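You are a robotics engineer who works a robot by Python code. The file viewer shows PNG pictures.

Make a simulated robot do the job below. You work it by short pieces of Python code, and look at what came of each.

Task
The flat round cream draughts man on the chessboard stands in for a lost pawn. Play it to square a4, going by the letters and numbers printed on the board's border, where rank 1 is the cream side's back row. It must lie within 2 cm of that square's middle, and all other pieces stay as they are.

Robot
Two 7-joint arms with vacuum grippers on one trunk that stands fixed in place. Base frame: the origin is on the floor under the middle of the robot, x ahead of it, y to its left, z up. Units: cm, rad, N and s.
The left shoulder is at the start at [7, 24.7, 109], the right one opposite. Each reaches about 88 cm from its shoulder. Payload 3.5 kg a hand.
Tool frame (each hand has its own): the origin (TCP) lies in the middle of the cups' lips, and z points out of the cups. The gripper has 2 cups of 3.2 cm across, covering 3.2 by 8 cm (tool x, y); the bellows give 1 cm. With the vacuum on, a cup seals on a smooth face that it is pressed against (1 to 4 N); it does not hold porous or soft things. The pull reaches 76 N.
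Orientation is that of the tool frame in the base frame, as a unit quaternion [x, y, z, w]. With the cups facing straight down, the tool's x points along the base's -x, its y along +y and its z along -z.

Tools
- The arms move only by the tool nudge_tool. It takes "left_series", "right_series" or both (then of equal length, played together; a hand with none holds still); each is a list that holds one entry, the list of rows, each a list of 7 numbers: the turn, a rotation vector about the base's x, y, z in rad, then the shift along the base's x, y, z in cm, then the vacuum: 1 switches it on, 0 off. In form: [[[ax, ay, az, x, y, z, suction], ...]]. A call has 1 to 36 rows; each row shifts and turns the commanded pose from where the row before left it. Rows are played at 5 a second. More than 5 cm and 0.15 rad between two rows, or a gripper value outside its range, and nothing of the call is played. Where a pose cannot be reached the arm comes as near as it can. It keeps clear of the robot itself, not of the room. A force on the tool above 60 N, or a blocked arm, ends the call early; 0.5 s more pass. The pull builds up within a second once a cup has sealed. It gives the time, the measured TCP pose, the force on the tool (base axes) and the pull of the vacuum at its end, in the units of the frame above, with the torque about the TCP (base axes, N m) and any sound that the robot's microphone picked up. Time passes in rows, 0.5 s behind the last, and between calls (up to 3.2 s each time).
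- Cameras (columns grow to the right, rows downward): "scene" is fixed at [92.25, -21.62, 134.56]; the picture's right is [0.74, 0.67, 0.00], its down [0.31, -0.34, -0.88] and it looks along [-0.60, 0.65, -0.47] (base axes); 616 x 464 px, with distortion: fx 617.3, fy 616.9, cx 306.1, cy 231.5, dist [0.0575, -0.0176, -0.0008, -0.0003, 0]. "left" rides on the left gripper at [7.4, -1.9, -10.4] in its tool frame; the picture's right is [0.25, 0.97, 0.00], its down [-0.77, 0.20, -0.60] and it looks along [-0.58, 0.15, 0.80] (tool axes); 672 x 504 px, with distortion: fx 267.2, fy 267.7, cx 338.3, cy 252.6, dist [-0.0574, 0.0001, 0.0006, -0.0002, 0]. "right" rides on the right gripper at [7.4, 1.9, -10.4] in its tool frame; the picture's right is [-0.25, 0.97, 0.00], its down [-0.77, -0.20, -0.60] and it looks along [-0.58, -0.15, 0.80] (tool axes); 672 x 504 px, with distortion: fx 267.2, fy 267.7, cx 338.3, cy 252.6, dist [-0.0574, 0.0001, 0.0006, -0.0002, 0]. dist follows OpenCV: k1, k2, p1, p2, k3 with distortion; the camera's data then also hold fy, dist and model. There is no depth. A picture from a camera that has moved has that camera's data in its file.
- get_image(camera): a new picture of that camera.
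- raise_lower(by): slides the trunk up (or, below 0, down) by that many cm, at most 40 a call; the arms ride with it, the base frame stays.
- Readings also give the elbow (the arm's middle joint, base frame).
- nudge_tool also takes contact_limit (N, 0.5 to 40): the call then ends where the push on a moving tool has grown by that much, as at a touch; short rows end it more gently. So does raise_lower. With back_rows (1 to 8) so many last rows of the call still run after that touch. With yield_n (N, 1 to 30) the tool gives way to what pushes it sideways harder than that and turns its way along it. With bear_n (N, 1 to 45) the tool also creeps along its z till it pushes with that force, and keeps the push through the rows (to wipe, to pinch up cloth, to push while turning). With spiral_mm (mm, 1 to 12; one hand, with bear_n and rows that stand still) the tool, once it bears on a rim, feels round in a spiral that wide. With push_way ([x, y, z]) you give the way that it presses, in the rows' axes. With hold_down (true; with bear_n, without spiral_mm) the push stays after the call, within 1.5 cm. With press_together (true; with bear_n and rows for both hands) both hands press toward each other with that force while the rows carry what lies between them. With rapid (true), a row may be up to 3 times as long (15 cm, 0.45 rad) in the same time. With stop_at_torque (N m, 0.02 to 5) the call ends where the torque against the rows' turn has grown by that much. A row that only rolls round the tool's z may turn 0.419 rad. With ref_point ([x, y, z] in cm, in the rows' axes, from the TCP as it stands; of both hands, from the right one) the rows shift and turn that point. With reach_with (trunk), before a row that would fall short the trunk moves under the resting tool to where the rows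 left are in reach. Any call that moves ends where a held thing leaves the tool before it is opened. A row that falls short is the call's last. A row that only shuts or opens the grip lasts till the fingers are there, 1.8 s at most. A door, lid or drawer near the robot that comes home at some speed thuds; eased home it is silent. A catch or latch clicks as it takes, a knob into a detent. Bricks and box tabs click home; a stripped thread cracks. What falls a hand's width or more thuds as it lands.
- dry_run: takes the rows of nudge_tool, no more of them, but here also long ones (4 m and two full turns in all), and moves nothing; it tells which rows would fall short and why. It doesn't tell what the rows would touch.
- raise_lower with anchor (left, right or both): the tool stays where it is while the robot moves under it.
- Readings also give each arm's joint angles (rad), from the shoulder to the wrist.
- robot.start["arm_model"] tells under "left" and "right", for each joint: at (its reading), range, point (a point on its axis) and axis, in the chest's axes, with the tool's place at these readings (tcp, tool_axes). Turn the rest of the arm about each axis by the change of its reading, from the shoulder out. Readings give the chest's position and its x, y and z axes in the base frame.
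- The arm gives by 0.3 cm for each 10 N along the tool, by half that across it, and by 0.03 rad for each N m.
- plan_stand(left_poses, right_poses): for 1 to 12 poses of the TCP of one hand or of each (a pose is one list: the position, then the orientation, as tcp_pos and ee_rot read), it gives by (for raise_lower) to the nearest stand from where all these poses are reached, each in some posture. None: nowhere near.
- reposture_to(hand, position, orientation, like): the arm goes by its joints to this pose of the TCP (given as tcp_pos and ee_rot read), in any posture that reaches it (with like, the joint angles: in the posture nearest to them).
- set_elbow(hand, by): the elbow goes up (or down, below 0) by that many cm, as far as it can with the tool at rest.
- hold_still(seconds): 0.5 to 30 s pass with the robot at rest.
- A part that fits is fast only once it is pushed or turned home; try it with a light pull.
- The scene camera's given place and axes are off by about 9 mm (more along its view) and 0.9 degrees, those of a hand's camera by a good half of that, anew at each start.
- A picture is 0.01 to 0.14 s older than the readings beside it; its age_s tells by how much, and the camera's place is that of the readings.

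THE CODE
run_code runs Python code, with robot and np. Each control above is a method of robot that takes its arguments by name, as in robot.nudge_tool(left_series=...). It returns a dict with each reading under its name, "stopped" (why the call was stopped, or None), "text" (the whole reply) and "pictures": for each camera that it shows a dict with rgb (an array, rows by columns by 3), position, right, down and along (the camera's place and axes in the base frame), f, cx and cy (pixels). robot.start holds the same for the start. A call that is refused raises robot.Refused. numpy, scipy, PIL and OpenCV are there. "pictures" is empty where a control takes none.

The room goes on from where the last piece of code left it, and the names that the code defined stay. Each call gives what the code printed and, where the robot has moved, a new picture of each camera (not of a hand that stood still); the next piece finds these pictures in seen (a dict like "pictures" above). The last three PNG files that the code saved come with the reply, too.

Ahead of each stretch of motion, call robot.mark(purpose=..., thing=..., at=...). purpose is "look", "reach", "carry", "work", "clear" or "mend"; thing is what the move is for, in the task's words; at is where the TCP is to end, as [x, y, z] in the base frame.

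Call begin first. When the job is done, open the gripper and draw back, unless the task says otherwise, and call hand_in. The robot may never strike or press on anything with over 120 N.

Request:
begin()

```text
The code runs in /workdir/runs/start0.
clock: 0.0
left_tcp_pos: [44.35, 47.46, 105.59]
left_ee_rot: [0.0, 1.0, 0.0, 0.0]
left_wrist_force: [-0.3, 0.6, -0.3]
left_wrist_torque: [0.03, -0.02, -0.02]
left_pull: 0.0
left_joint angles: [2.546, -0.086, -1.038, 1.806, -0.902, -0.848, -0.178]
left_elbow: [28.3, 24.17, 137.71]
right_tcp_pos: [45.64, 3.2, 107.12]
right_ee_rot: [0.0, 1.0, 0.0, 0.0]
right_wrist_force: [0.0, 0.0, -0.6]
right_wrist_torque: [0.02, 0.01, -0.01]
right_pull: 0.1
right_joint angles: [2.588, -0.073, 0.969, 1.635, 0.78, -0.969, 0.223]
right_elbow: [27.11, -19.55, 137.98]
trunk travel left (down, up): [-58.6, 25.4]
chest position: [-0.06, 0.01, 109.03]
chest axes: [[1.0, 0.0, -0.0001], [0.0, 1.0, -0.0001], [0.0001, 0.0001, 1.0]]
at 0 s; pictures: scene, right, left
```

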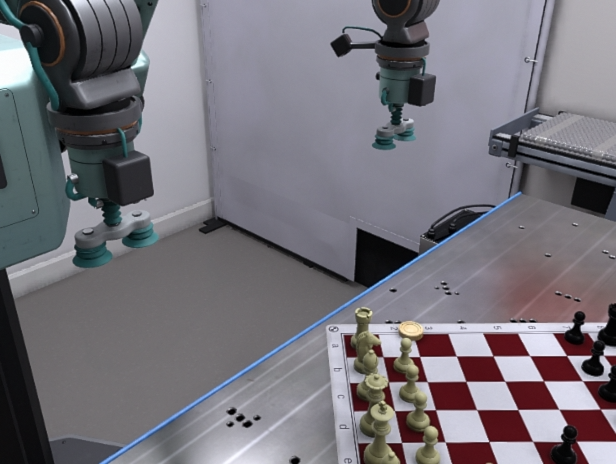

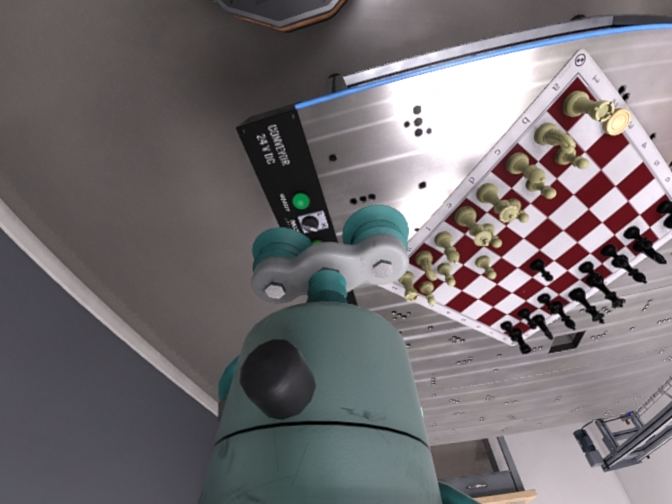

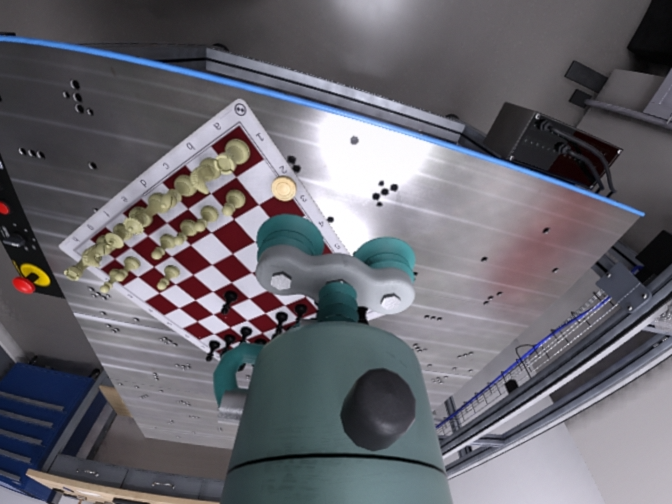

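```python
from PIL import Image
import cv2
S=robot.start
print({k:v for k,v in S.items() if k not in('pictures','text')})
for k,p in S['pictures'].items():
    print(k,{a:b for a,b in p.items() if a!='rgb'})
    Image.fromarray(p['rgb']).save(f'{k}0.png')
def crop(p,box,s,name):
    im=Image.fromarray(p['rgb']).crop(box); im=im.resize((im.width*s,im.height*s),Image.BICUBIC); im.save(name)
P0=S['pictures']
crop(P0['scene'],(310,280,616,464),4,'a.png')
crop(P0['left'],(50,80,380,380),4,'b.png')
crop(P0['right'],(380,30,672,370),4,'c.png')
```

```text
{'stopped': None, 'clock': 0.0, 'left_tcp_pos': [44.35, 47.46, 105.59], 'left_ee_rot': [0.0, 1.0, 0.0, 0.0], 'left_wrist_force': [-0.3, 0.6, -0.3], 'left_wrist_torque': [0.03, -0.02, -0.02], 'left_pull': 0.0, 'left_joint angles': [2.546, -0.086, -1.038, 1.806, -0.902, -0.848, -0.178], 'left_elbow': [28.3, 24.17, 137.71], 'right_tcp_pos': [45.64, 3.2, 107.12], 'right_ee_rot': [0.0, 1.0, 0.0, 0.0], 'right_wrist_force': [0.0, 0.0, -0.6], 'right_wrist_torque': [0.02, 0.01, -0.01], 'right_pull': 0.1, 'right_joint angles': [2.588, -0.073, 0.969, 1.635, 0.78, -0.969, 0.223], 'right_elbow': [27.11, -19.55, 137.98], 'trunk travel left (down, up)': [-58.6, 25.4], 'chest position': [-0.06, 0.01, 109.03], 'chest axes': [[1.0, 0.0, -0.0001], [0.0, 1.0, -0.0001], [0.0001, 0.0001, 1.0]], 'arm_model': {'left': {'at': [2.54661, -0.08622, -1.03847, 1.80676, -0.90251, -0.84823, -0.17785], 'range': [[-1.15192, 2.96706], [-0.40143, 2.56563], [-2.56563, 2.56563], [0.03491, 2.51327], [-1.46608, 1.46608], [-2.00713, 2.00713], [-3.00197, 3.00197]], 'point': [[6.98, 17.4, 0.01], [6.98, 24.66, 0.01], [12.97, 23.73, 8.86], [28.36, 24.24, 28.8], [38.55, 46.49, 20.64], [44.28, 47.52, 15.5], [44.28, 47.52, 10.0]], 'axis': [[0.0, -1.0, -0.0001], [-0.8283, -0.0001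, 0.5603], [-0.5583, 0.0863, -0.8252], [-0.6891, 0.5056, 0.5191], [0.6508, 0.1169, 0.7502], [0.1769, -0.9842, -0.0001], [-0.0002, -0.0001, 1.0]], 'slides': [False, False, False, False, False, False, False], 'tcp': [44.28, 47.53, -3.5], 'tool_axes': [[-1.0, 0.0, -0.0002], [0.0, 1.0, 0.0001], [0.0002, 0.0001, -1.0]]}, 'right': {'at': [2.58763, -0.07261, 0.96901, 1.63502, 0.77964, -0.96831, 0.22358], 'range': [[-1.15192, 2.96706], [-0.40143, 2.56563], [-2.56563, 2.56563], [0.03491, 2.51327], [-1.46608, 1.46608], [-2.00713, 2.00713], [-3.00197, 3.00197]], 'point': [[6.98, -17.44, 0.01], [6.98, -24.69, 0.0], [12.61, -23.91, 9.1], [27.12, -19.54, 29.23], [39.48, 1.74, 21.49], [45.72, 3.16, 17.09], [45.72, 3.17, 11.59]], 'axis': [[0.0, -1.0, -0.0001], [0.8505, 0.0001, -0.5259], [0.5246, 0.0725, 0.8483], [-0.7227, 0.5646, 0.3987], [-0.5524, -0.1251, -0.8241], [0.2219, -0.9751, -0.0007], [0.0002, 0.0008, -1.0]], 'slides': [False, False, False, False, False, False, False], 'tcp': [45.72, 3.18, -1.91], 'tool_axes': [[-1.0, -0.0002, -0.0002], [-0.0002, 1.0, 0.0008], [0.0002, 0.0008, -1.0]]}}}
scene {'position': array([ 92.25, -21.62, 134.56]), 'right': array([0.739 , 0.6737, 0.    ]), 'down': array([ 0.3143, -0.3447, -0.8845]), 'along': array([-0.5959,  0.6536, -0.4665]), 'f': 617.3, 'cx': 306.1, 'cy': 231.5, 'fy': 616.9, 'dist': array([ 0.0575, -0.0176, -0.0008, -0.0003,  0.    ]), 'model': 'radial', 'age_s': 0.097}
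right {'position': array([ 38.31,   5.35, 117.43]), 'right': array([0.2527, 0.9675, 0.001 ]), 'down': array([ 0.7705, -0.202 ,  0.6045]), 'along': array([ 0.5851, -0.1519, -0.7966]), 'f': 267.2, 'cx': 338.3, 'cy': 252.6, 'fy': 267.7, 'dist': array([-0.0574,  0.0001,  0.0006, -0.0002,  0.    ]), 'model': 'radial', 'age_s': 0.028}
left {'position': array([ 36.8 ,  45.5 , 115.87]), 'right': array([-2.541e-01,  9.672e-01, -7.000e-04]), 'down': array([0.7716, 0.2032, 0.6028]), 'along': array([ 0.5831,  0.1526, -0.7979]), 'f': 267.2, 'cx': 338.3, 'cy': 252.6, 'fy': 267.7, 'dist': array([-0.0574,  0.0001,  0.0006, -0.0002,  0.    ]), 'model': 'radial', 'age_s': 0.04}
at 0 s; pictures: a.png, b.png, c.png
```

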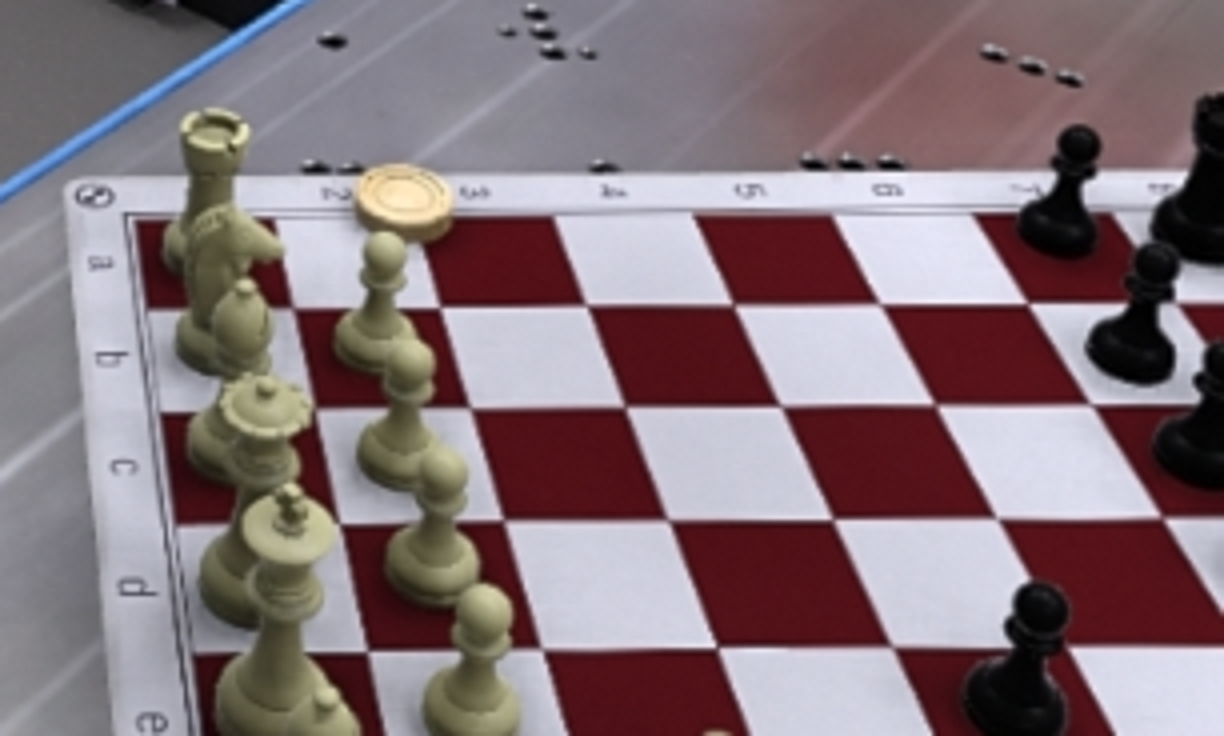

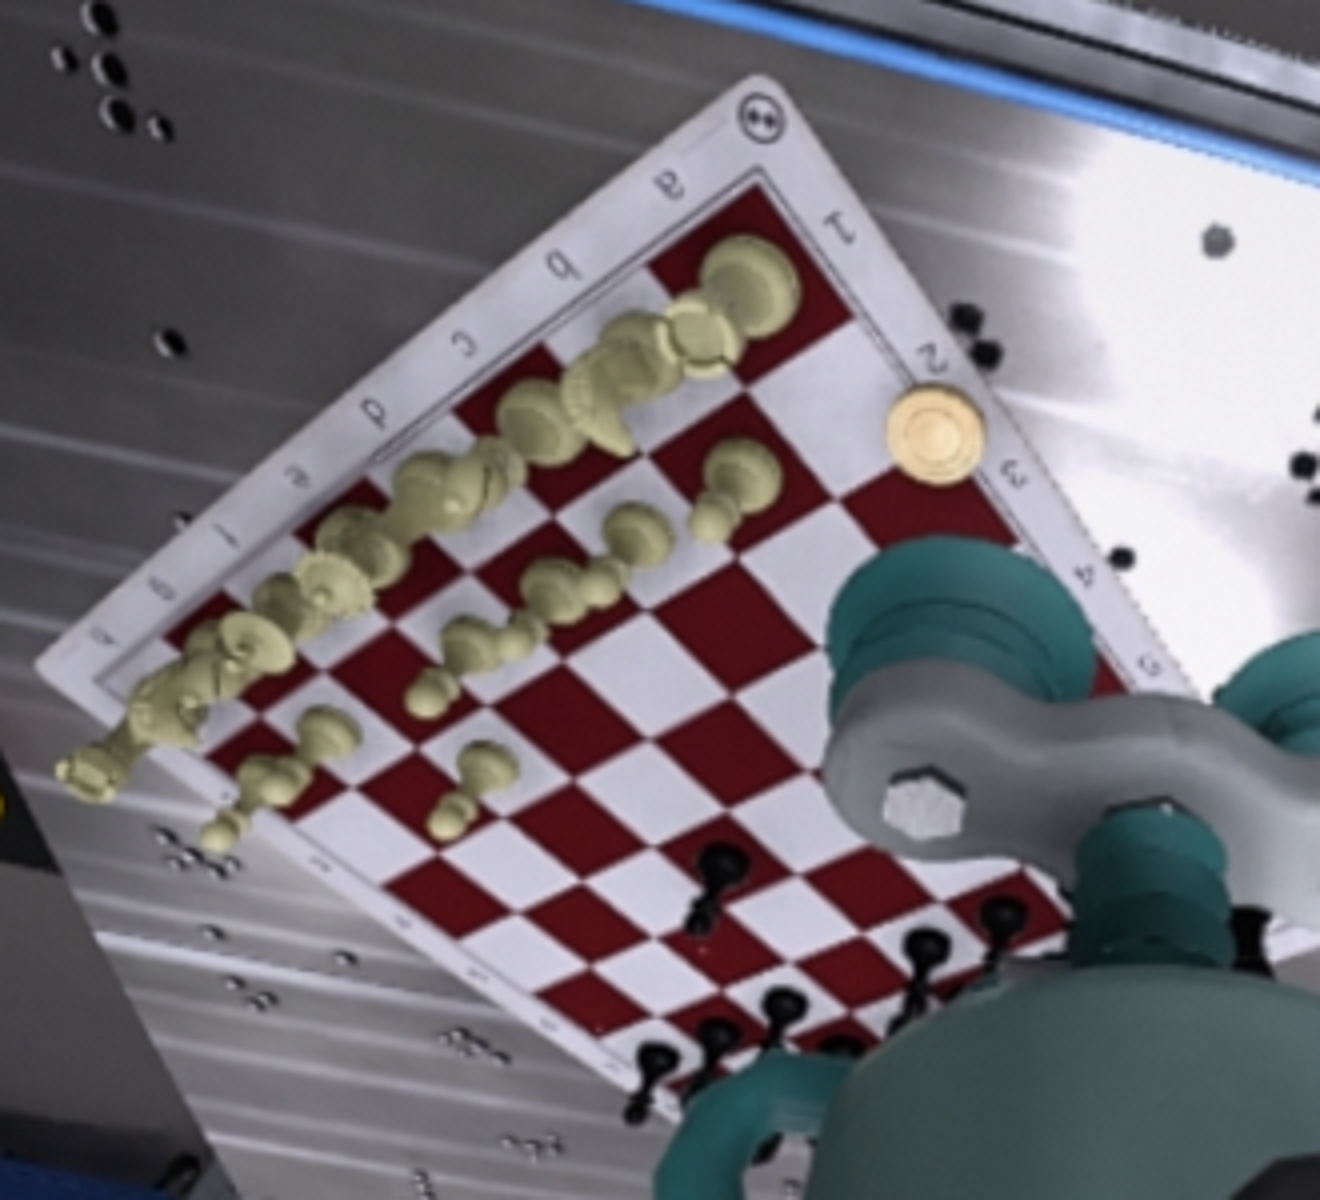

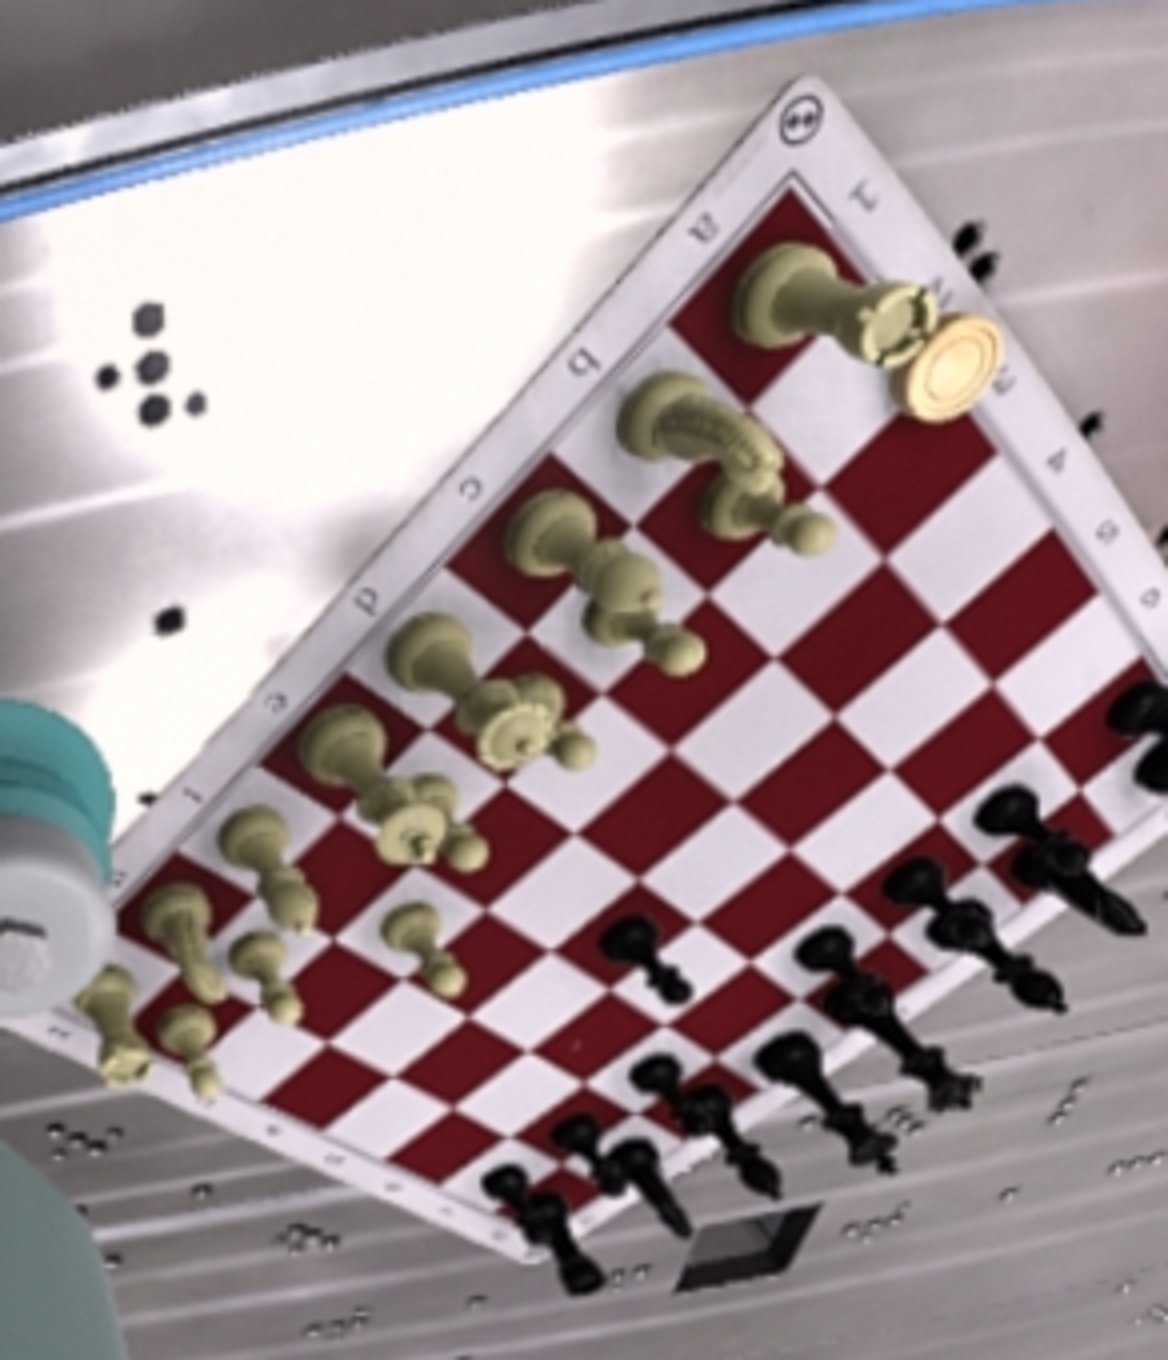

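```python
from scipy.optimize import least_squares
from scipy.spatial.transform import Rotation as Rot
def camR(p): 
    M=np.array([p['right'],p['down'],p['along']]); u,s,vt=np.linalg.svd(M); return u@vt
def K(p): return np.array([[p['f'],0,p['cx']],[0,p['fy'],p['cy']],[0,0,1.]])
def corr(p,d):
    q=dict(p); R=camR(p); R2=Rot.from_rotvec(d[3:]).as_matrix()@R
    q['position']=p['position']+R.T@d[:3]; q['right'],q['down'],q['along']=R2; return q
def proj(p,X):
    X=np.atleast_2d(X).astype(float); c=(X-p['position'])@camR(p).T
    return cv2.projectPoints(c,np.zeros(3),np.zeros(3),K(p),p['dist'])[0][:,0]
def ray(p,uv):
    n=cv2.undistortPointsIter(np.array(uv,float).reshape(-1,1,2),K(p),p['dist'],None,None,(3,50,1e-9))[:,0]
    d=np.c_[n,np.ones(len(n))]@camR(p); return d/np.linalg.norm(d,axis=1)[:,None]
def onz(p,uv,z):
    d=ray(p,uv); return p['position']+d*((z-p['position'][2])/d[:,2])[:,None]
raw={'scene':((310,280),{(3,1):(588,305),(4,1):(735,305),(5,1):(882,304),(6,1):(1028,303),(2,1):(442,307),(1,1):(294,308),(3,2):(626,406),(4,2):(781,405),(5,2):(936,404),(6,2):(1092,403),(2,2):(471,408),(3,3):(669,520),(4,3):(834,519),(5,3):(999,518),(2,3):(503,521),(3,4):(717,649),(4,4):(893,647),(2,4):(542,650),(6,3):(1163,517)}),
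'left':((50,80),{(1,1):(745,388),(2,1):(836,499),(2,2):(736,554),(2,3):(647,608),(3,3):(731,695),(3,4):(650,739),(4,3):(808,771),(4,4):(727,807),(2,4):(564,659),(3,5):(576,778),(4,5):(653,846),(4,6):(582,881),(4,7):(519,912),(1,3):(555,519),(1,4):(471,572),(2,6):(417,747),(5,4):(799,875),(2,7):(355,787)}),
'right':((380,30),{(1,1):(749,408),(2,1):(820,489),(3,1):(886,561),(4,1):(944,625),(3,2):(776,658),(4,2):(836,717),(5,1):(995,686),(1,2):(635,525),(2,2):(708,594),(3,3):(672,749),(4,3):(734,801),(5,2):(890,770),(6,1):(1040,741),(5,3):(790,848),(3,4):(576,833),(4,4):(638,881),(1,3):(527,633),(3,5):(487,912),(4,5):(551,951),(4,6):(468,1016),(3,7):(328,1042),(4,7):(391,1078)})}
def refine(p,uv,w=3):
    g=cv2.cvtColor(p['rgb'],cv2.COLOR_RGB2GRAY)
    c=np.array(uv,np.float32).reshape(-1,1,2).copy()
    return cv2.cornerSubPix(g,c,(w,w),(-1,-1),(3,50,1e-3))[:,0].astype(float)
obs=[]
for k,(o,d) in raw.items():
    ij=np.array(list(d.keys()),float); uv=(np.array(list(d.values()))+.5)/4-.5+o
    r=refine(P0[k],uv); print(k,np.abs(r-uv).max(1).round(1)); obs.append((k,P0[k],ij,r))
def B(b,ij,h=0):
    ij=np.atleast_2d(ij); th=b[3]; eu=np.array([np.cos(th),np.sin(th),0]); ev=np.array([np.sin(th),-np.cos(th),0])
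    return b[:3]+b[4]*(ij[:,:1]*eu+ij[:,1:2]*ev)+[0,0,h]
names=['scene','left','right']
def fit(obs,x0):
    def res(x):
        r=[]
        for k,p,ij,uv in obs:
            i=names.index(k); r.append(((proj(corr(p,x[5+6*i:11+6*i]),B(x[:5],ij))-uv)/0.3).ravel())
        for i in range(3):
            s=1 if i==0 else .55
            r.append(x[5+6*i:11+6*i]/(s*np.array([.45,.45,.7,.009,.009,.009])))
        return np.concatenate(r)
    f=least_squares(res,x0,loss='soft_l1',f_scale=2); C=np.linalg.inv(f.jac.T@f.jac)
    print('board',f.x[:5].round(3),'sd',np.sqrt(np.diag(C))[:5].round(3),'rms',np.sqrt(np.mean(f.fun[:-18]**2))*.3); print(f.x[5:].reshape(3,6).round(3))
    return f.x
x=fit(obs,np.r_[45,30,78,.74,5.5,np.zeros(18)])
b=x[:5]; D={k:x[5+6*i:11+6*i] for i,k in enumerate(names)}
C0={k:corr(P0[k],D[k]) for k in names}
def tri(L):
    A=np.zeros((3,3)); y=np.zeros(3)
    for p,uv in L:
        d=ray(p,uv)[0]; M=np.eye(3)-np.outer(d,d); A+=M; y+=M@p['position']
    X=np.linalg.solve(A,y); return X,[ (proj(p,X)[0]-uv).round(1) for p,uv in L]
def cp(k,uv): return (C0[k],(np.array(uv)+.5)/4-.5+raw[k][0])
print('disc top',tri([cp('scene',(404,194)),cp('left',(935,437)),cp('right',(953,368))]))
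print('rook top',tri([cp('scene',(215,125)),cp('left',(697,337)),cp('right',(898,322))]))
print('b2 head',tri([cp('scene',(384,252)),cp('left',(712,523)),cp('right',(813,535))]))
print('a4',B(b,[3.5,.5]),'a2',B(b,[1.5,.5]))
```

```text
scene [0.4 0.4 0.5 0.1 0.5 0.2 0.3 0.4 0.2 0.4 0.2 0.2 0.3 0.6 0.2 0.3 0.2 0.2
 0.2]
left [0.1 0.1 0.7 0.7 0.2 0.4 0.4 0.9 0.3 0.8 0.3 0.1 0.6 0.8 0.7 0.2 0.4 0.8]
right [0.1 0.4 0.5 0.7 0.4 0.3 0.6 0.6 0.1 0.3 0.2 0.3 0.6 0.3 0.4 0.3 0.2 0.7
 0.1 0.1 0.2 0.4]
board [47.219 35.145 79.268  0.774  5.05 ] sd [0.223 0.211 0.357 0.003 0.036] rms 0.09550965089884289
[[-0.456  0.069  0.46   0.003  0.001  0.011]
 [ 0.14  -0.048  0.169  0.005  0.001  0.001]
 [-0.037  0.227 -0.007  0.    -0.009 -0.005]]
disc top (array([54.08142151, 42.00878174, 80.12641583]), [array([-0.1,  0.3]), array([-0.1, -0.1]), array([0.5, 0.1])])
rook top (array([50.40427271, 35.21604084, 84.80078085]), [array([-0.5,  0.6]), array([ 0., -0.]), array([0.9, 0.2])])
b2 head (array([57.59976958, 35.26101028, 83.31611556]), [array([0.3, 0.1]), array([-0.2, -0.1]), array([ 0.1, -0.2])])
a4 [[61.62388597 45.69625545 79.2683768 ]] a2 [[54.40108439 38.63525572 79.2683768 ]]
at 0 s; pictures: none, as the robot has not moved
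```

```python
def circ(c,r,n=90):
    t=np.linspace(0,2*np.pi,n); return np.array(c)+r*np.c_[np.cos(t),np.sin(t),0*t]
def overlay(p,box,s,curves,name):
    im=np.array(Image.fromarray(p['rgb']).crop(box).resize(((box[2]-box[0])*s,(box[3]-box[1])*s),Image.BICUBIC))
    for X,col in curves:
        uv=(proj(p,X)-box[:2]+.5)*s-.5
        for q in uv: cv2.circle(im,(int(round(q[0])),int(round(q[1]))),1,col,-1)
    Image.fromarray(im).save(name)
disc=np.array([54.08,42.01,80.13]); T=np.array(S['left_tcp_pos'])
overlay(C0['left'],(240,160,430,300),7,[(circ(disc,1.75,40),(255,0,0)),(circ(T+[0,-2.4,0],1.6),(255,255,0)),(circ(T+[0,2.4,0],1.6),(255,255,0))],'a.png')
overlay(C0['scene'],(385,305,440,350),16,[(circ(disc,1.75,40),(255,0,0)),(circ([*disc[:2],b[2]],1.75,40),(0,0,255))],'b.png')
overlay(C0['scene'],(320,0,460,165),7,[(circ(T+[0,-2.4,0],1.6,40),(255,255,0)),(circ(T+[0,2.4,0],1.6,40),(255,255,0))],'c.png')
w=[T,disc+[0,2.4,7],disc+[0,2.4,-.5],disc+[0,2.4,3],np.array([61.6,48.1,83]),np.array([61.6,48.1,79.7]),np.array([60,48.1,95])]
rows=[[0,0,0,*(w[i+1]-w[i]),0] for i in range(len(w)-1)]
print(robot.dry_run(left_series=[rows])['text'])
```

```text
every row is in reach
at 0 s; pictures: scene, a.png, b.png, c.png
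```

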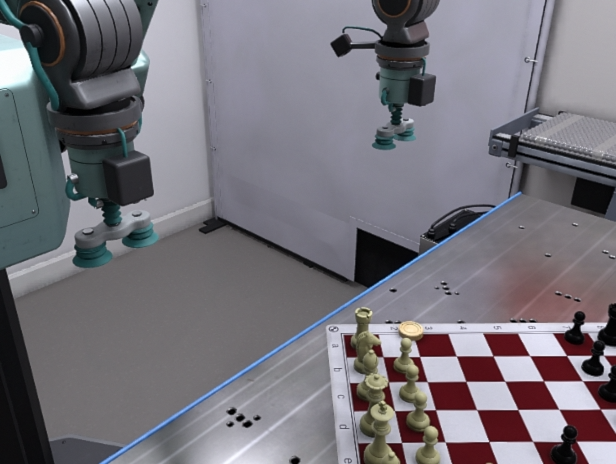

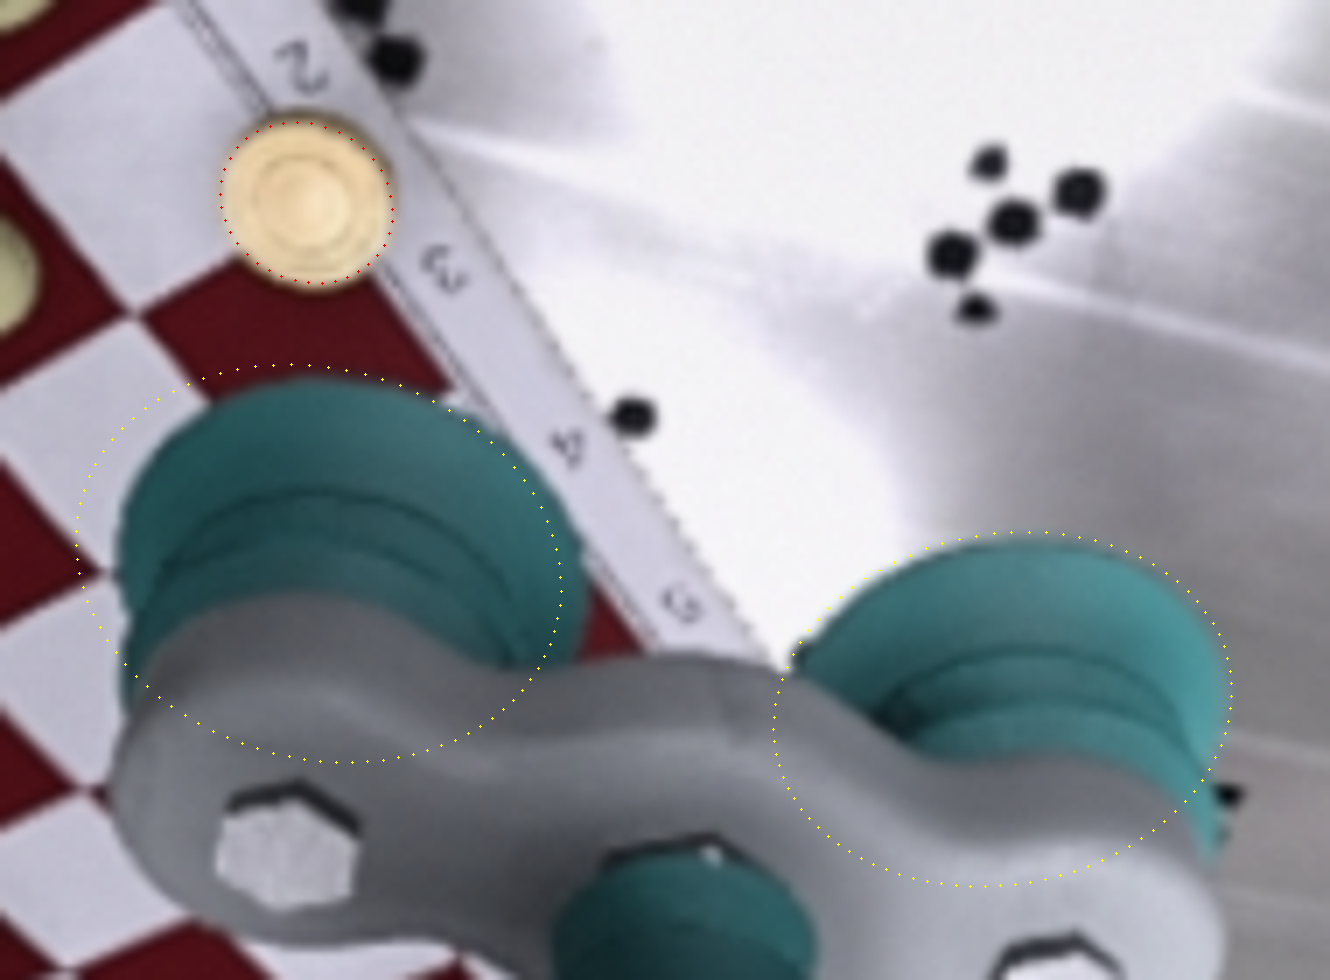

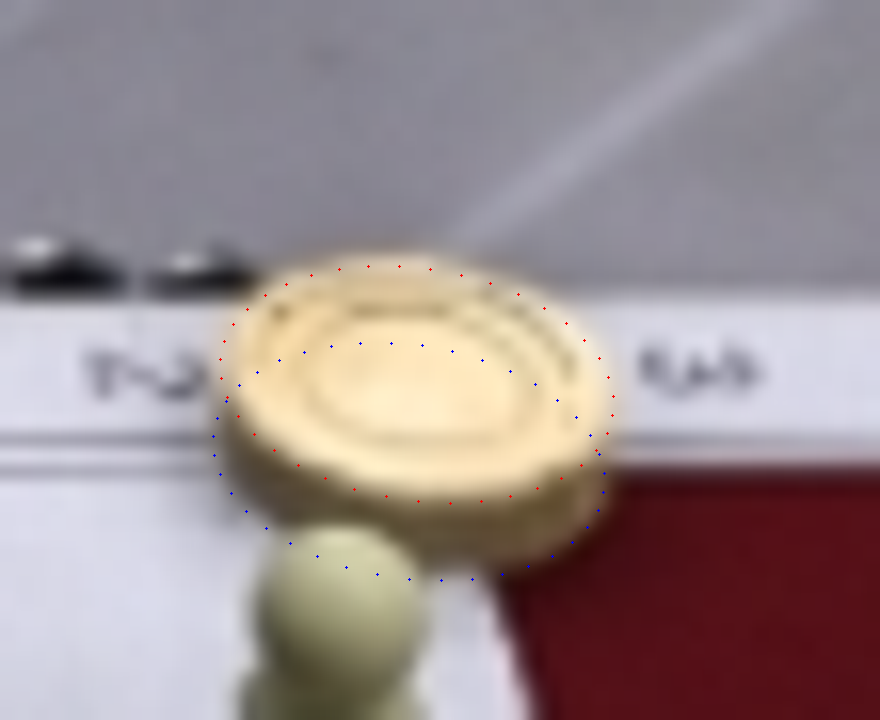

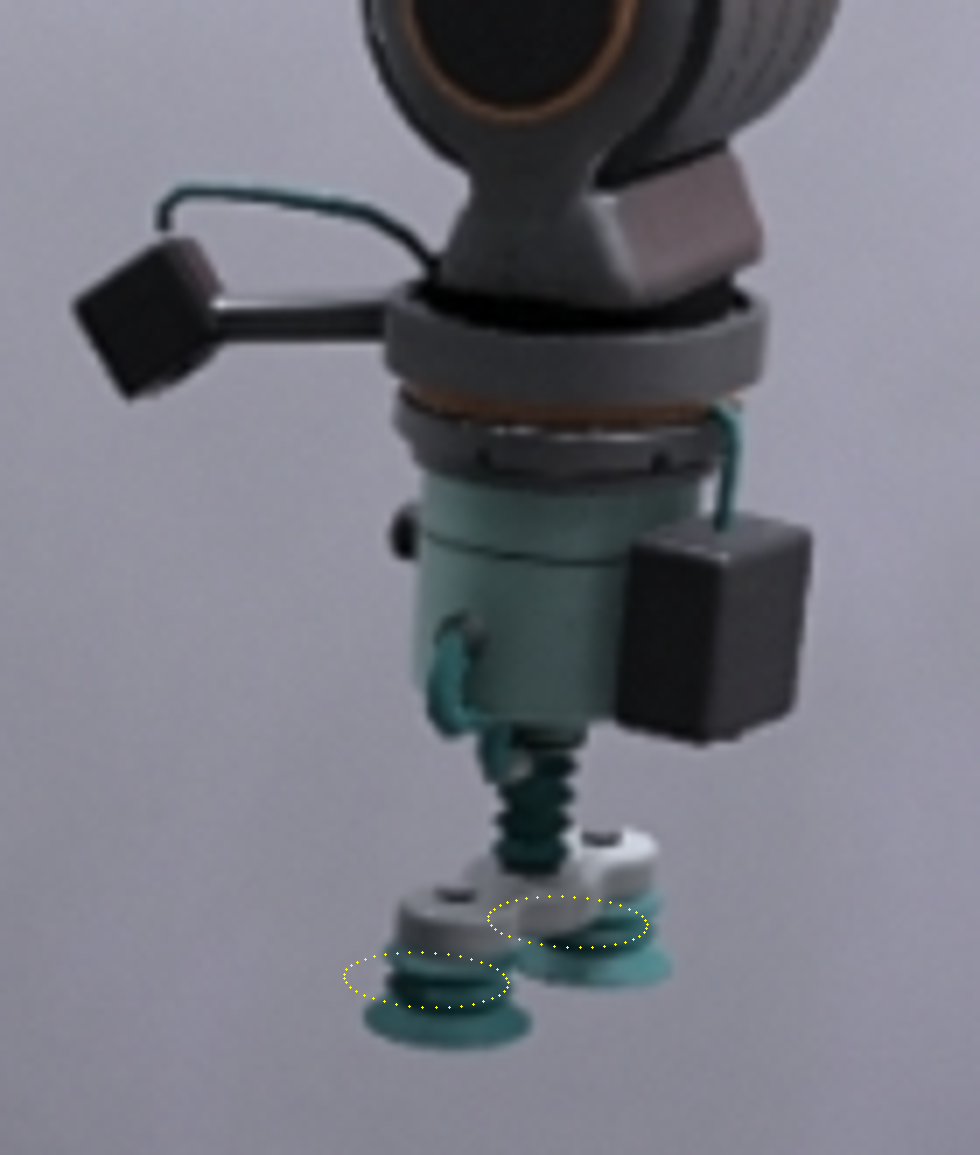

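```python
TR=np.array(S['right_tcp_pos'])
overlay(C0['scene'],(60,195,175,280),10,[(circ(TR+[0,-2.4,0],1.6,40),(255,255,0)),(circ(TR+[0,2.4,0],1.6,40),(255,255,0))],'a.png')
overlay(C0['right'],(240,190,420,310),7,[(circ(TR+[0,-2.4,0],1.6),(255,255,0)),(circ(TR+[0,2.4,0],1.6),(255,255,0))],'b.png')
overlay(C0['scene'],(360,110,430,160),16,[],'c.png')
```

```text
at 0 s; pictures: a.png, b.png, c.png
```

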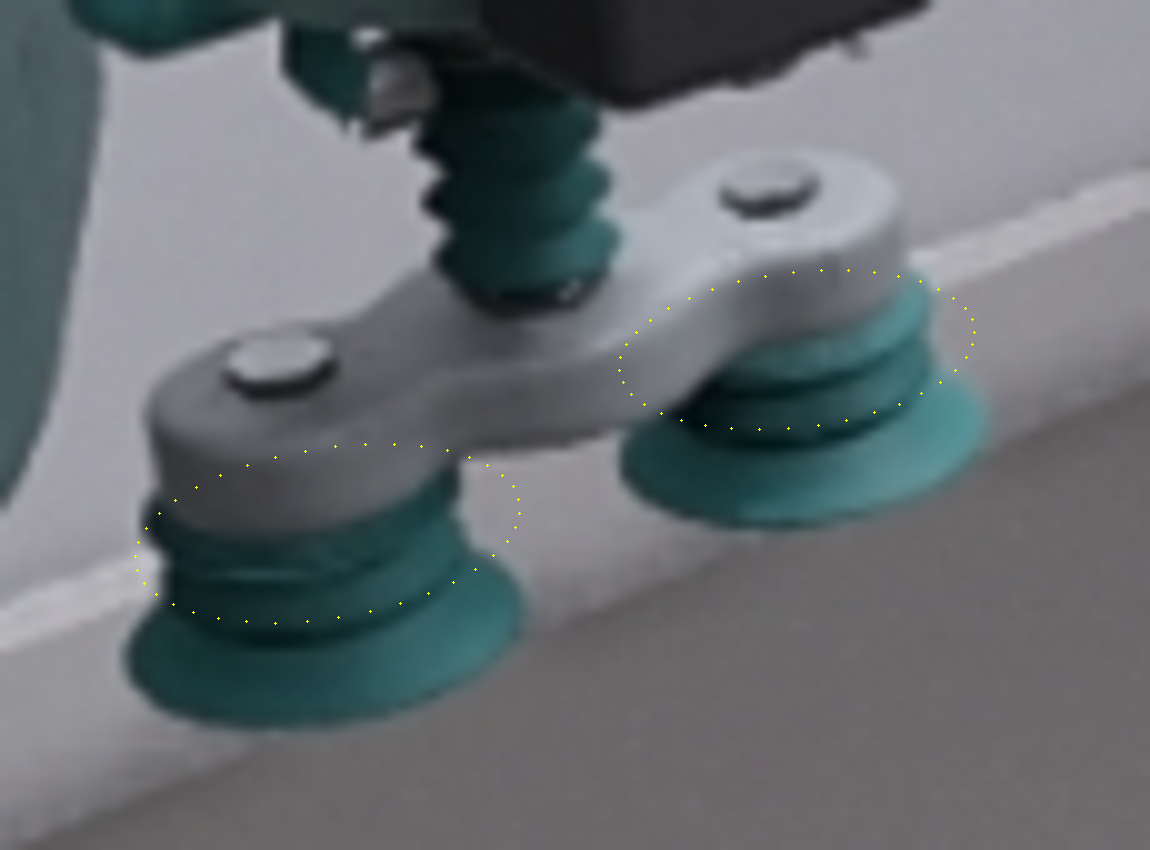

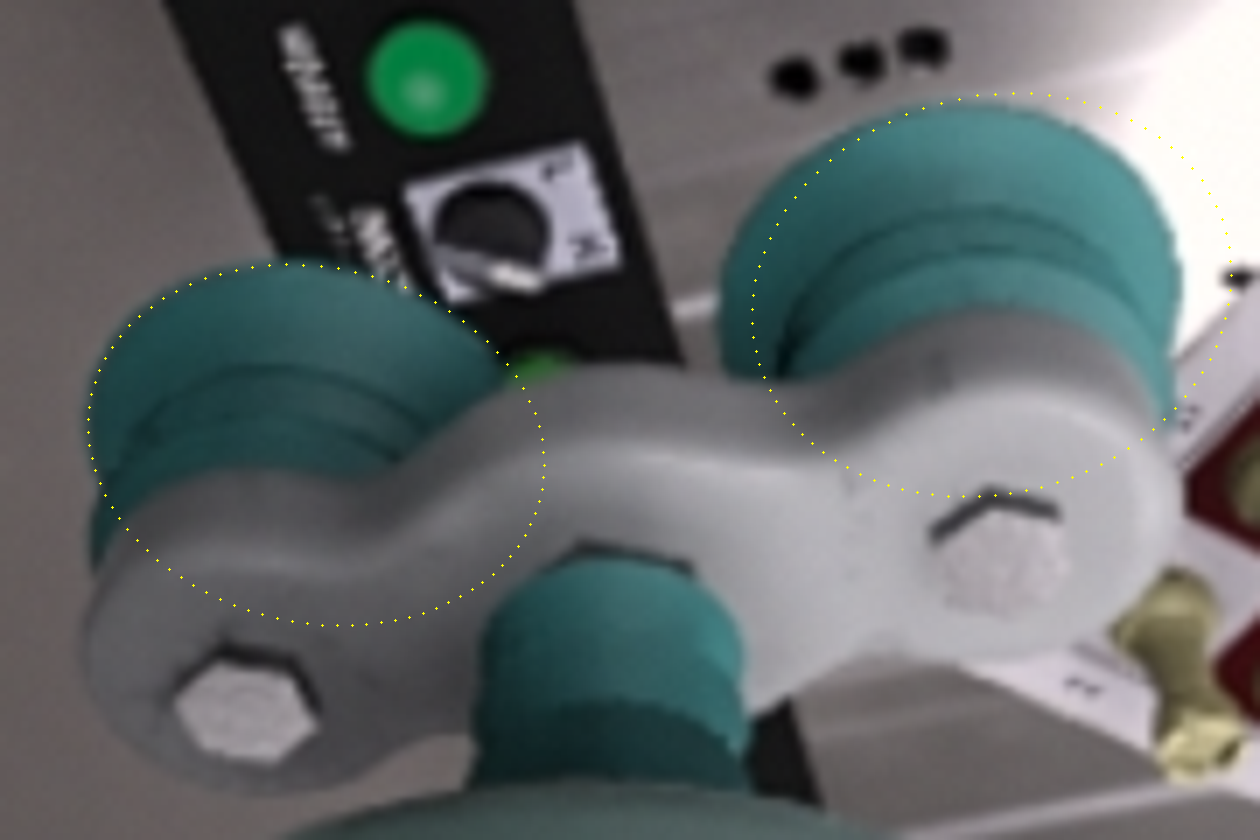

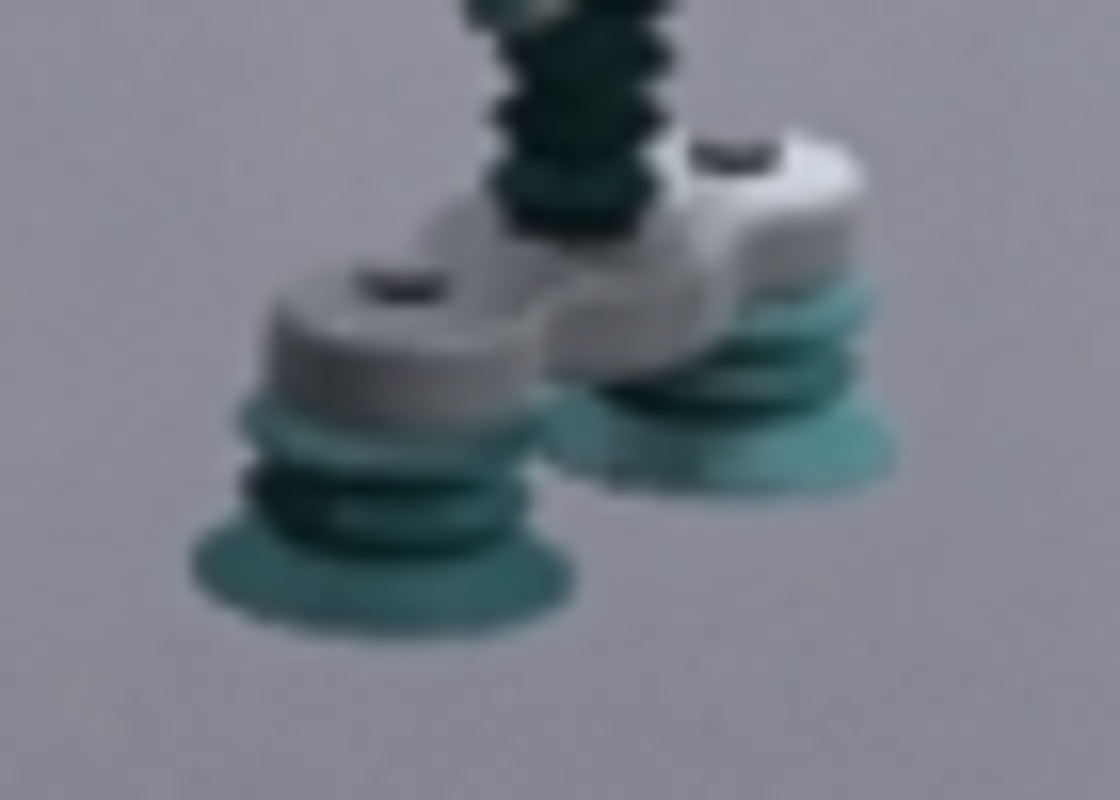

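```python
def un(pts,o,s): return (np.array(pts,float)+.5)/s-.5+o
cups=[('scene',P0['scene'],TR,-1,un([(124,655),(150,702),(200,723),(280,730),(380,715),(460,685),(510,645),(526,608),(500,563)],(60,195),10)),
('scene',P0['scene'],TR,1,un([(619,462),(650,505),(720,526),(790,529),(880,512),(950,475),(990,418),(965,376)],(60,195),10)),
('scene',P0['scene'],T,-1,un([(190,562),(230,607),(310,633),(410,642),(500,632),(555,608),(577,578)],(360,110),16)),
('scene',P0['scene'],T,1,un([(560,474),(640,497),(740,504),(830,497),(880,478),(897,450)],(360,110),16)),
('right',P0['right'],TR,-1,un([(86,420),(105,350),(160,295),(220,267),(290,258),(360,270),(450,315),(500,365)],(240,190),7)),
('right',P0['right'],TR,1,un([(720,320),(735,250),(790,175),(870,122),(970,101),(1060,118),(1130,168),(1172,235),(1182,290)],(240,190),7)),
('left',P0['left'],T,-1,un([(117,560),(135,485),(190,420),(260,386),(335,377),(420,395),(500,438),(560,500),(587,580)],(240,160),7)),
('left',P0['left'],T,1,un([(815,650),(870,590),(950,550),(1040,539),(1120,555),(1190,600),(1228,680)],(240,160),7))]
def cdist(p,c,r,uv):
    q=proj(p,circ(c,r,241)); m=(q[1:]+q[:-1])/2; t=q[1:]-q[:-1]; t/=np.linalg.norm(t,axis=1)[:,None]
    j=np.linalg.norm(uv[:,None]-m[None],axis=2).argmin(1); e=uv-m[j]; return e[:,0]*t[j,1]-e[:,1]*t[j,0]
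def fit2(obs,cups,x0):
    def res(x):
        r=[]; d={k:x[5+6*i:11+6*i] for i,k in enumerate(names)}
        for k,p,ij,uv in obs: r.append(((proj(corr(p,d[k]),B(x[:5],ij))-uv)/0.3).ravel())
        for k,p,t,sg,uv in cups: r.append(cdist(corr(p,d[k]),t+[0,sg*x[23],x[25]],x[24],uv)/0.8)
        for i in range(3): r.append(x[5+6*i:11+6*i]/((1 if i==0 else .55)*np.array([.45,.45,.7,.009,.009,.009])))
        r.append((x[23:26]-[2.4,1.6,0])/[.1,.03,.05])
        return np.concatenate(r)
    f=least_squares(res,x0,x_scale='jac'); C=np.linalg.inv(f.jac.T@f.jac); x=f.x
    print('board',x[:5].round(3),'sd',np.sqrt(np.diag(C))[:5].round(3),'cost',f.cost); print(x[5:23].reshape(3,6).round(3),x[23:].round(3))
    d={k:x[5+6*i:11+6*i] for i,k in enumerate(names)}
    for k,p,t,sg,uv in cups: print(k,sg,cdist(corr(p,d[k]),t+[0,sg*x[23],x[25]],x[24],uv).round(1))
    for k,p,ij,uv in obs: print(k,np.sqrt(np.mean((proj(corr(p,d[k]),B(x[:5],ij))-uv)**2)).round(2))
    return x
x=fit2(obs,cups,np.r_[x[:23],2.4,1.6,0])
b=x[:5]; D={k:x[5+6*i:11+6*i] for i,k in enumerate(names)}
C0={k:corr(P0[k],D[k]) for k in names}
disc,e=tri([cp('scene',(404,194)),cp('left',(935,437)),cp('right',(953,368))]); print(disc,e,'a4',B(b,[3.5,.5]))
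```

```text
board [46.732 35.051 80.342  0.776  4.987] sd [0.044 0.047 0.083 0.001 0.008] cost 23.27771126388226
[[-6.040e-01 -6.560e-01  1.262e+00  1.000e-03  4.000e-03  1.100e-02]
 [ 1.300e-02 -1.160e-01 -4.430e-01  7.000e-03  1.000e-03  3.000e-03]
 [ 1.280e-01  2.690e-01 -7.120e-01  1.000e-03 -1.000e-02 -4.000e-03]] [ 2.414  1.627 -0.023]
scene -1 [-0.4 -0.2 -0.1 -0.1  0.  -0.1 -0.  -0.1 -0.4]
scene 1 [-0.4 -0.3 -0.2 -0.3 -0.2  0.3 -0.2 -0.9]
scene -1 [-0.1  0.1 -0.  -0.   0.   0.2 -0.1]
scene 1 [-0.4 -0.4 -0.2 -0.3 -0.3  0.1]
right -1 [-0.3 -0.2 -0.  -0.4 -0.6 -0.4 -0.2 -0.4]
right 1 [-0.1  0.4  0.7  0.3  0.1  0.2  0.8  0.4 -0.2]
left -1 [-0.3  0.2  0.1 -0.2 -0.3  0.1  0.3  0.   0. ]
left 1 [ 0.7  0.2 -0.2 -0.2 -0.1 -0.   0.1]
scene 0.11
left 0.1
right 0.1
[53.49065782 41.82965529 81.20911818] [array([-0.2,  0.4]), array([-0. , -0.1]), array([0.6, 0.1])] a4 [[60.93612402 45.49513651 80.34155699]]
at 0 s; pictures: none, as the robot has not moved
```

```python
cmd=T.copy()
def ease(n):
    t=np.arange(n+1)/n; return 3*t**2-2*t**3
def play(pts,suc,**kw):
    global cmd
    pts=np.vstack([cmd,pts]); d=np.diff(pts,axis=0); s=np.broadcast_to(suc,len(d))
    r=robot.nudge_tool(left_series=[[[0,0,0,*map(float,a),int(v)] for a,v in zip(d,s)]],**kw); cmd=pts[-1].copy()
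    print({k:r[k] for k in r if k.startswith('left_') or k in('stopped','clock','sound')}); return r
goal=disc+[0,2.4,7]
robot.mark(purpose='reach',thing='cream draughts man',at=goal.round(2).tolist())
r=play(cmd+(goal-cmd)*ease(9)[1:,None],0)
print(goal)
```

```text
{'stopped': None, 'clock': 2.2, 'left_tcp_pos': [53.62, 44.47, 88.13], 'left_ee_rot': [0.0, 1.0, 0.0, -0.001], 'left_wrist_force': [-1.0, -0.6, -0.3], 'left_wrist_torque': [-0.03, -0.03, 0.0], 'left_pull': 0.0, 'left_joint angles': [2.185, -0.016, -0.777, 1.644, -0.754, -0.564, -0.042], 'left_elbow': [37.73, 26.46, 128.02]}
[53.49065782 44.22965529 88.20911818]
at 2 s; pictures: scene, left
```

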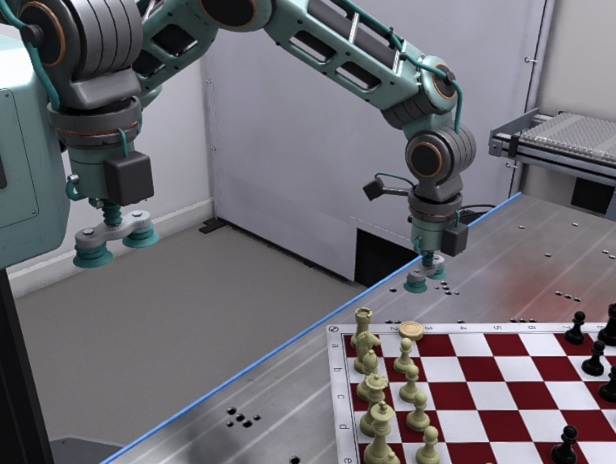

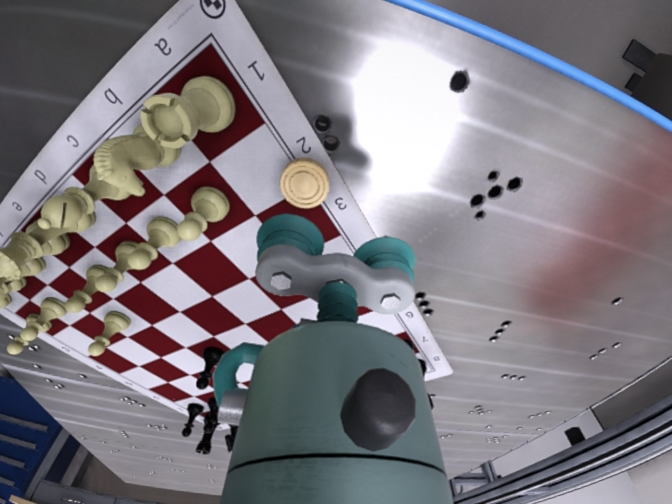

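```python
P1=dict(seen); T1=np.array(r['left_tcp_pos'])
print({a:v for a,v in P1['left'].items() if a!='rgb'})
pl=corr(P1['left'],D['left'])
ij=np.array([(1,1),(2,1),(2,2),(2,3),(3,2),(3,3),(3,4),(4,3),(4,4),(2,4),(3,5),(4,5),(1,2),(4,2),(4,6)],float)
u0=proj(pl,B(b,ij)); u1=refine(P1['left'],u0,4); print((u1-u0).round(1))
overlay(pl,(240,140,430,300),7,[(circ(disc,1.75,40),(255,0,0)),(circ(T1+[0,-2.4,0],1.6),(255,255,0)),(circ(T1+[0,2.4,0],1.6),(255,255,0))],'a.png')
overlay(pl,(80,100,380,400),4,[(B(b,ij),(0,255,0))],'b.png')
overlay(corr(P1['scene'],D['scene']),(380,245,465,345),10,[(circ(disc,1.75,40),(255,0,0)),(circ(T1+[0,-2.4,0],1.6,40),(255,255,0)),(circ(T1+[0,2.4,0],1.6,40),(255,255,0))],'c.png')
```

```text
{'position': array([45.85, 42.39, 98.47]), 'right': array([-2.525e-01,  9.676e-01,  3.000e-04]), 'down': array([0.7711, 0.201 , 0.604 ]), 'along': array([ 0.5844,  0.1527, -0.797 ]), 'f': 267.2, 'cx': 338.3, 'cy': 252.6, 'fy': 267.7, 'dist': array([-0.0574,  0.0001,  0.0006, -0.0002,  0.    ]), 'model': 'radial', 'age_s': 0.015}
[[ 1.3 -0.5]
 [ 0.8 -0.4]
 [ 0.9 -0.5]
 [ 0.6 -0.4]
 [ 0.4 -0.4]
 [ 0.4 -0.4]
 [ 0.3 -0.3]
 [ 0.4 -0.1]
 [ 0.2 -0.1]
 [ 0.5 -0.4]
 [ 0.4 -0.3]
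 [ 0.3 -0.1]
 [ 1.1 -0.5]
 [ 0.5 -0.4]
 [ 0.2 -0. ]]
at 2 s; pictures: a.png, b.png, c.png
```

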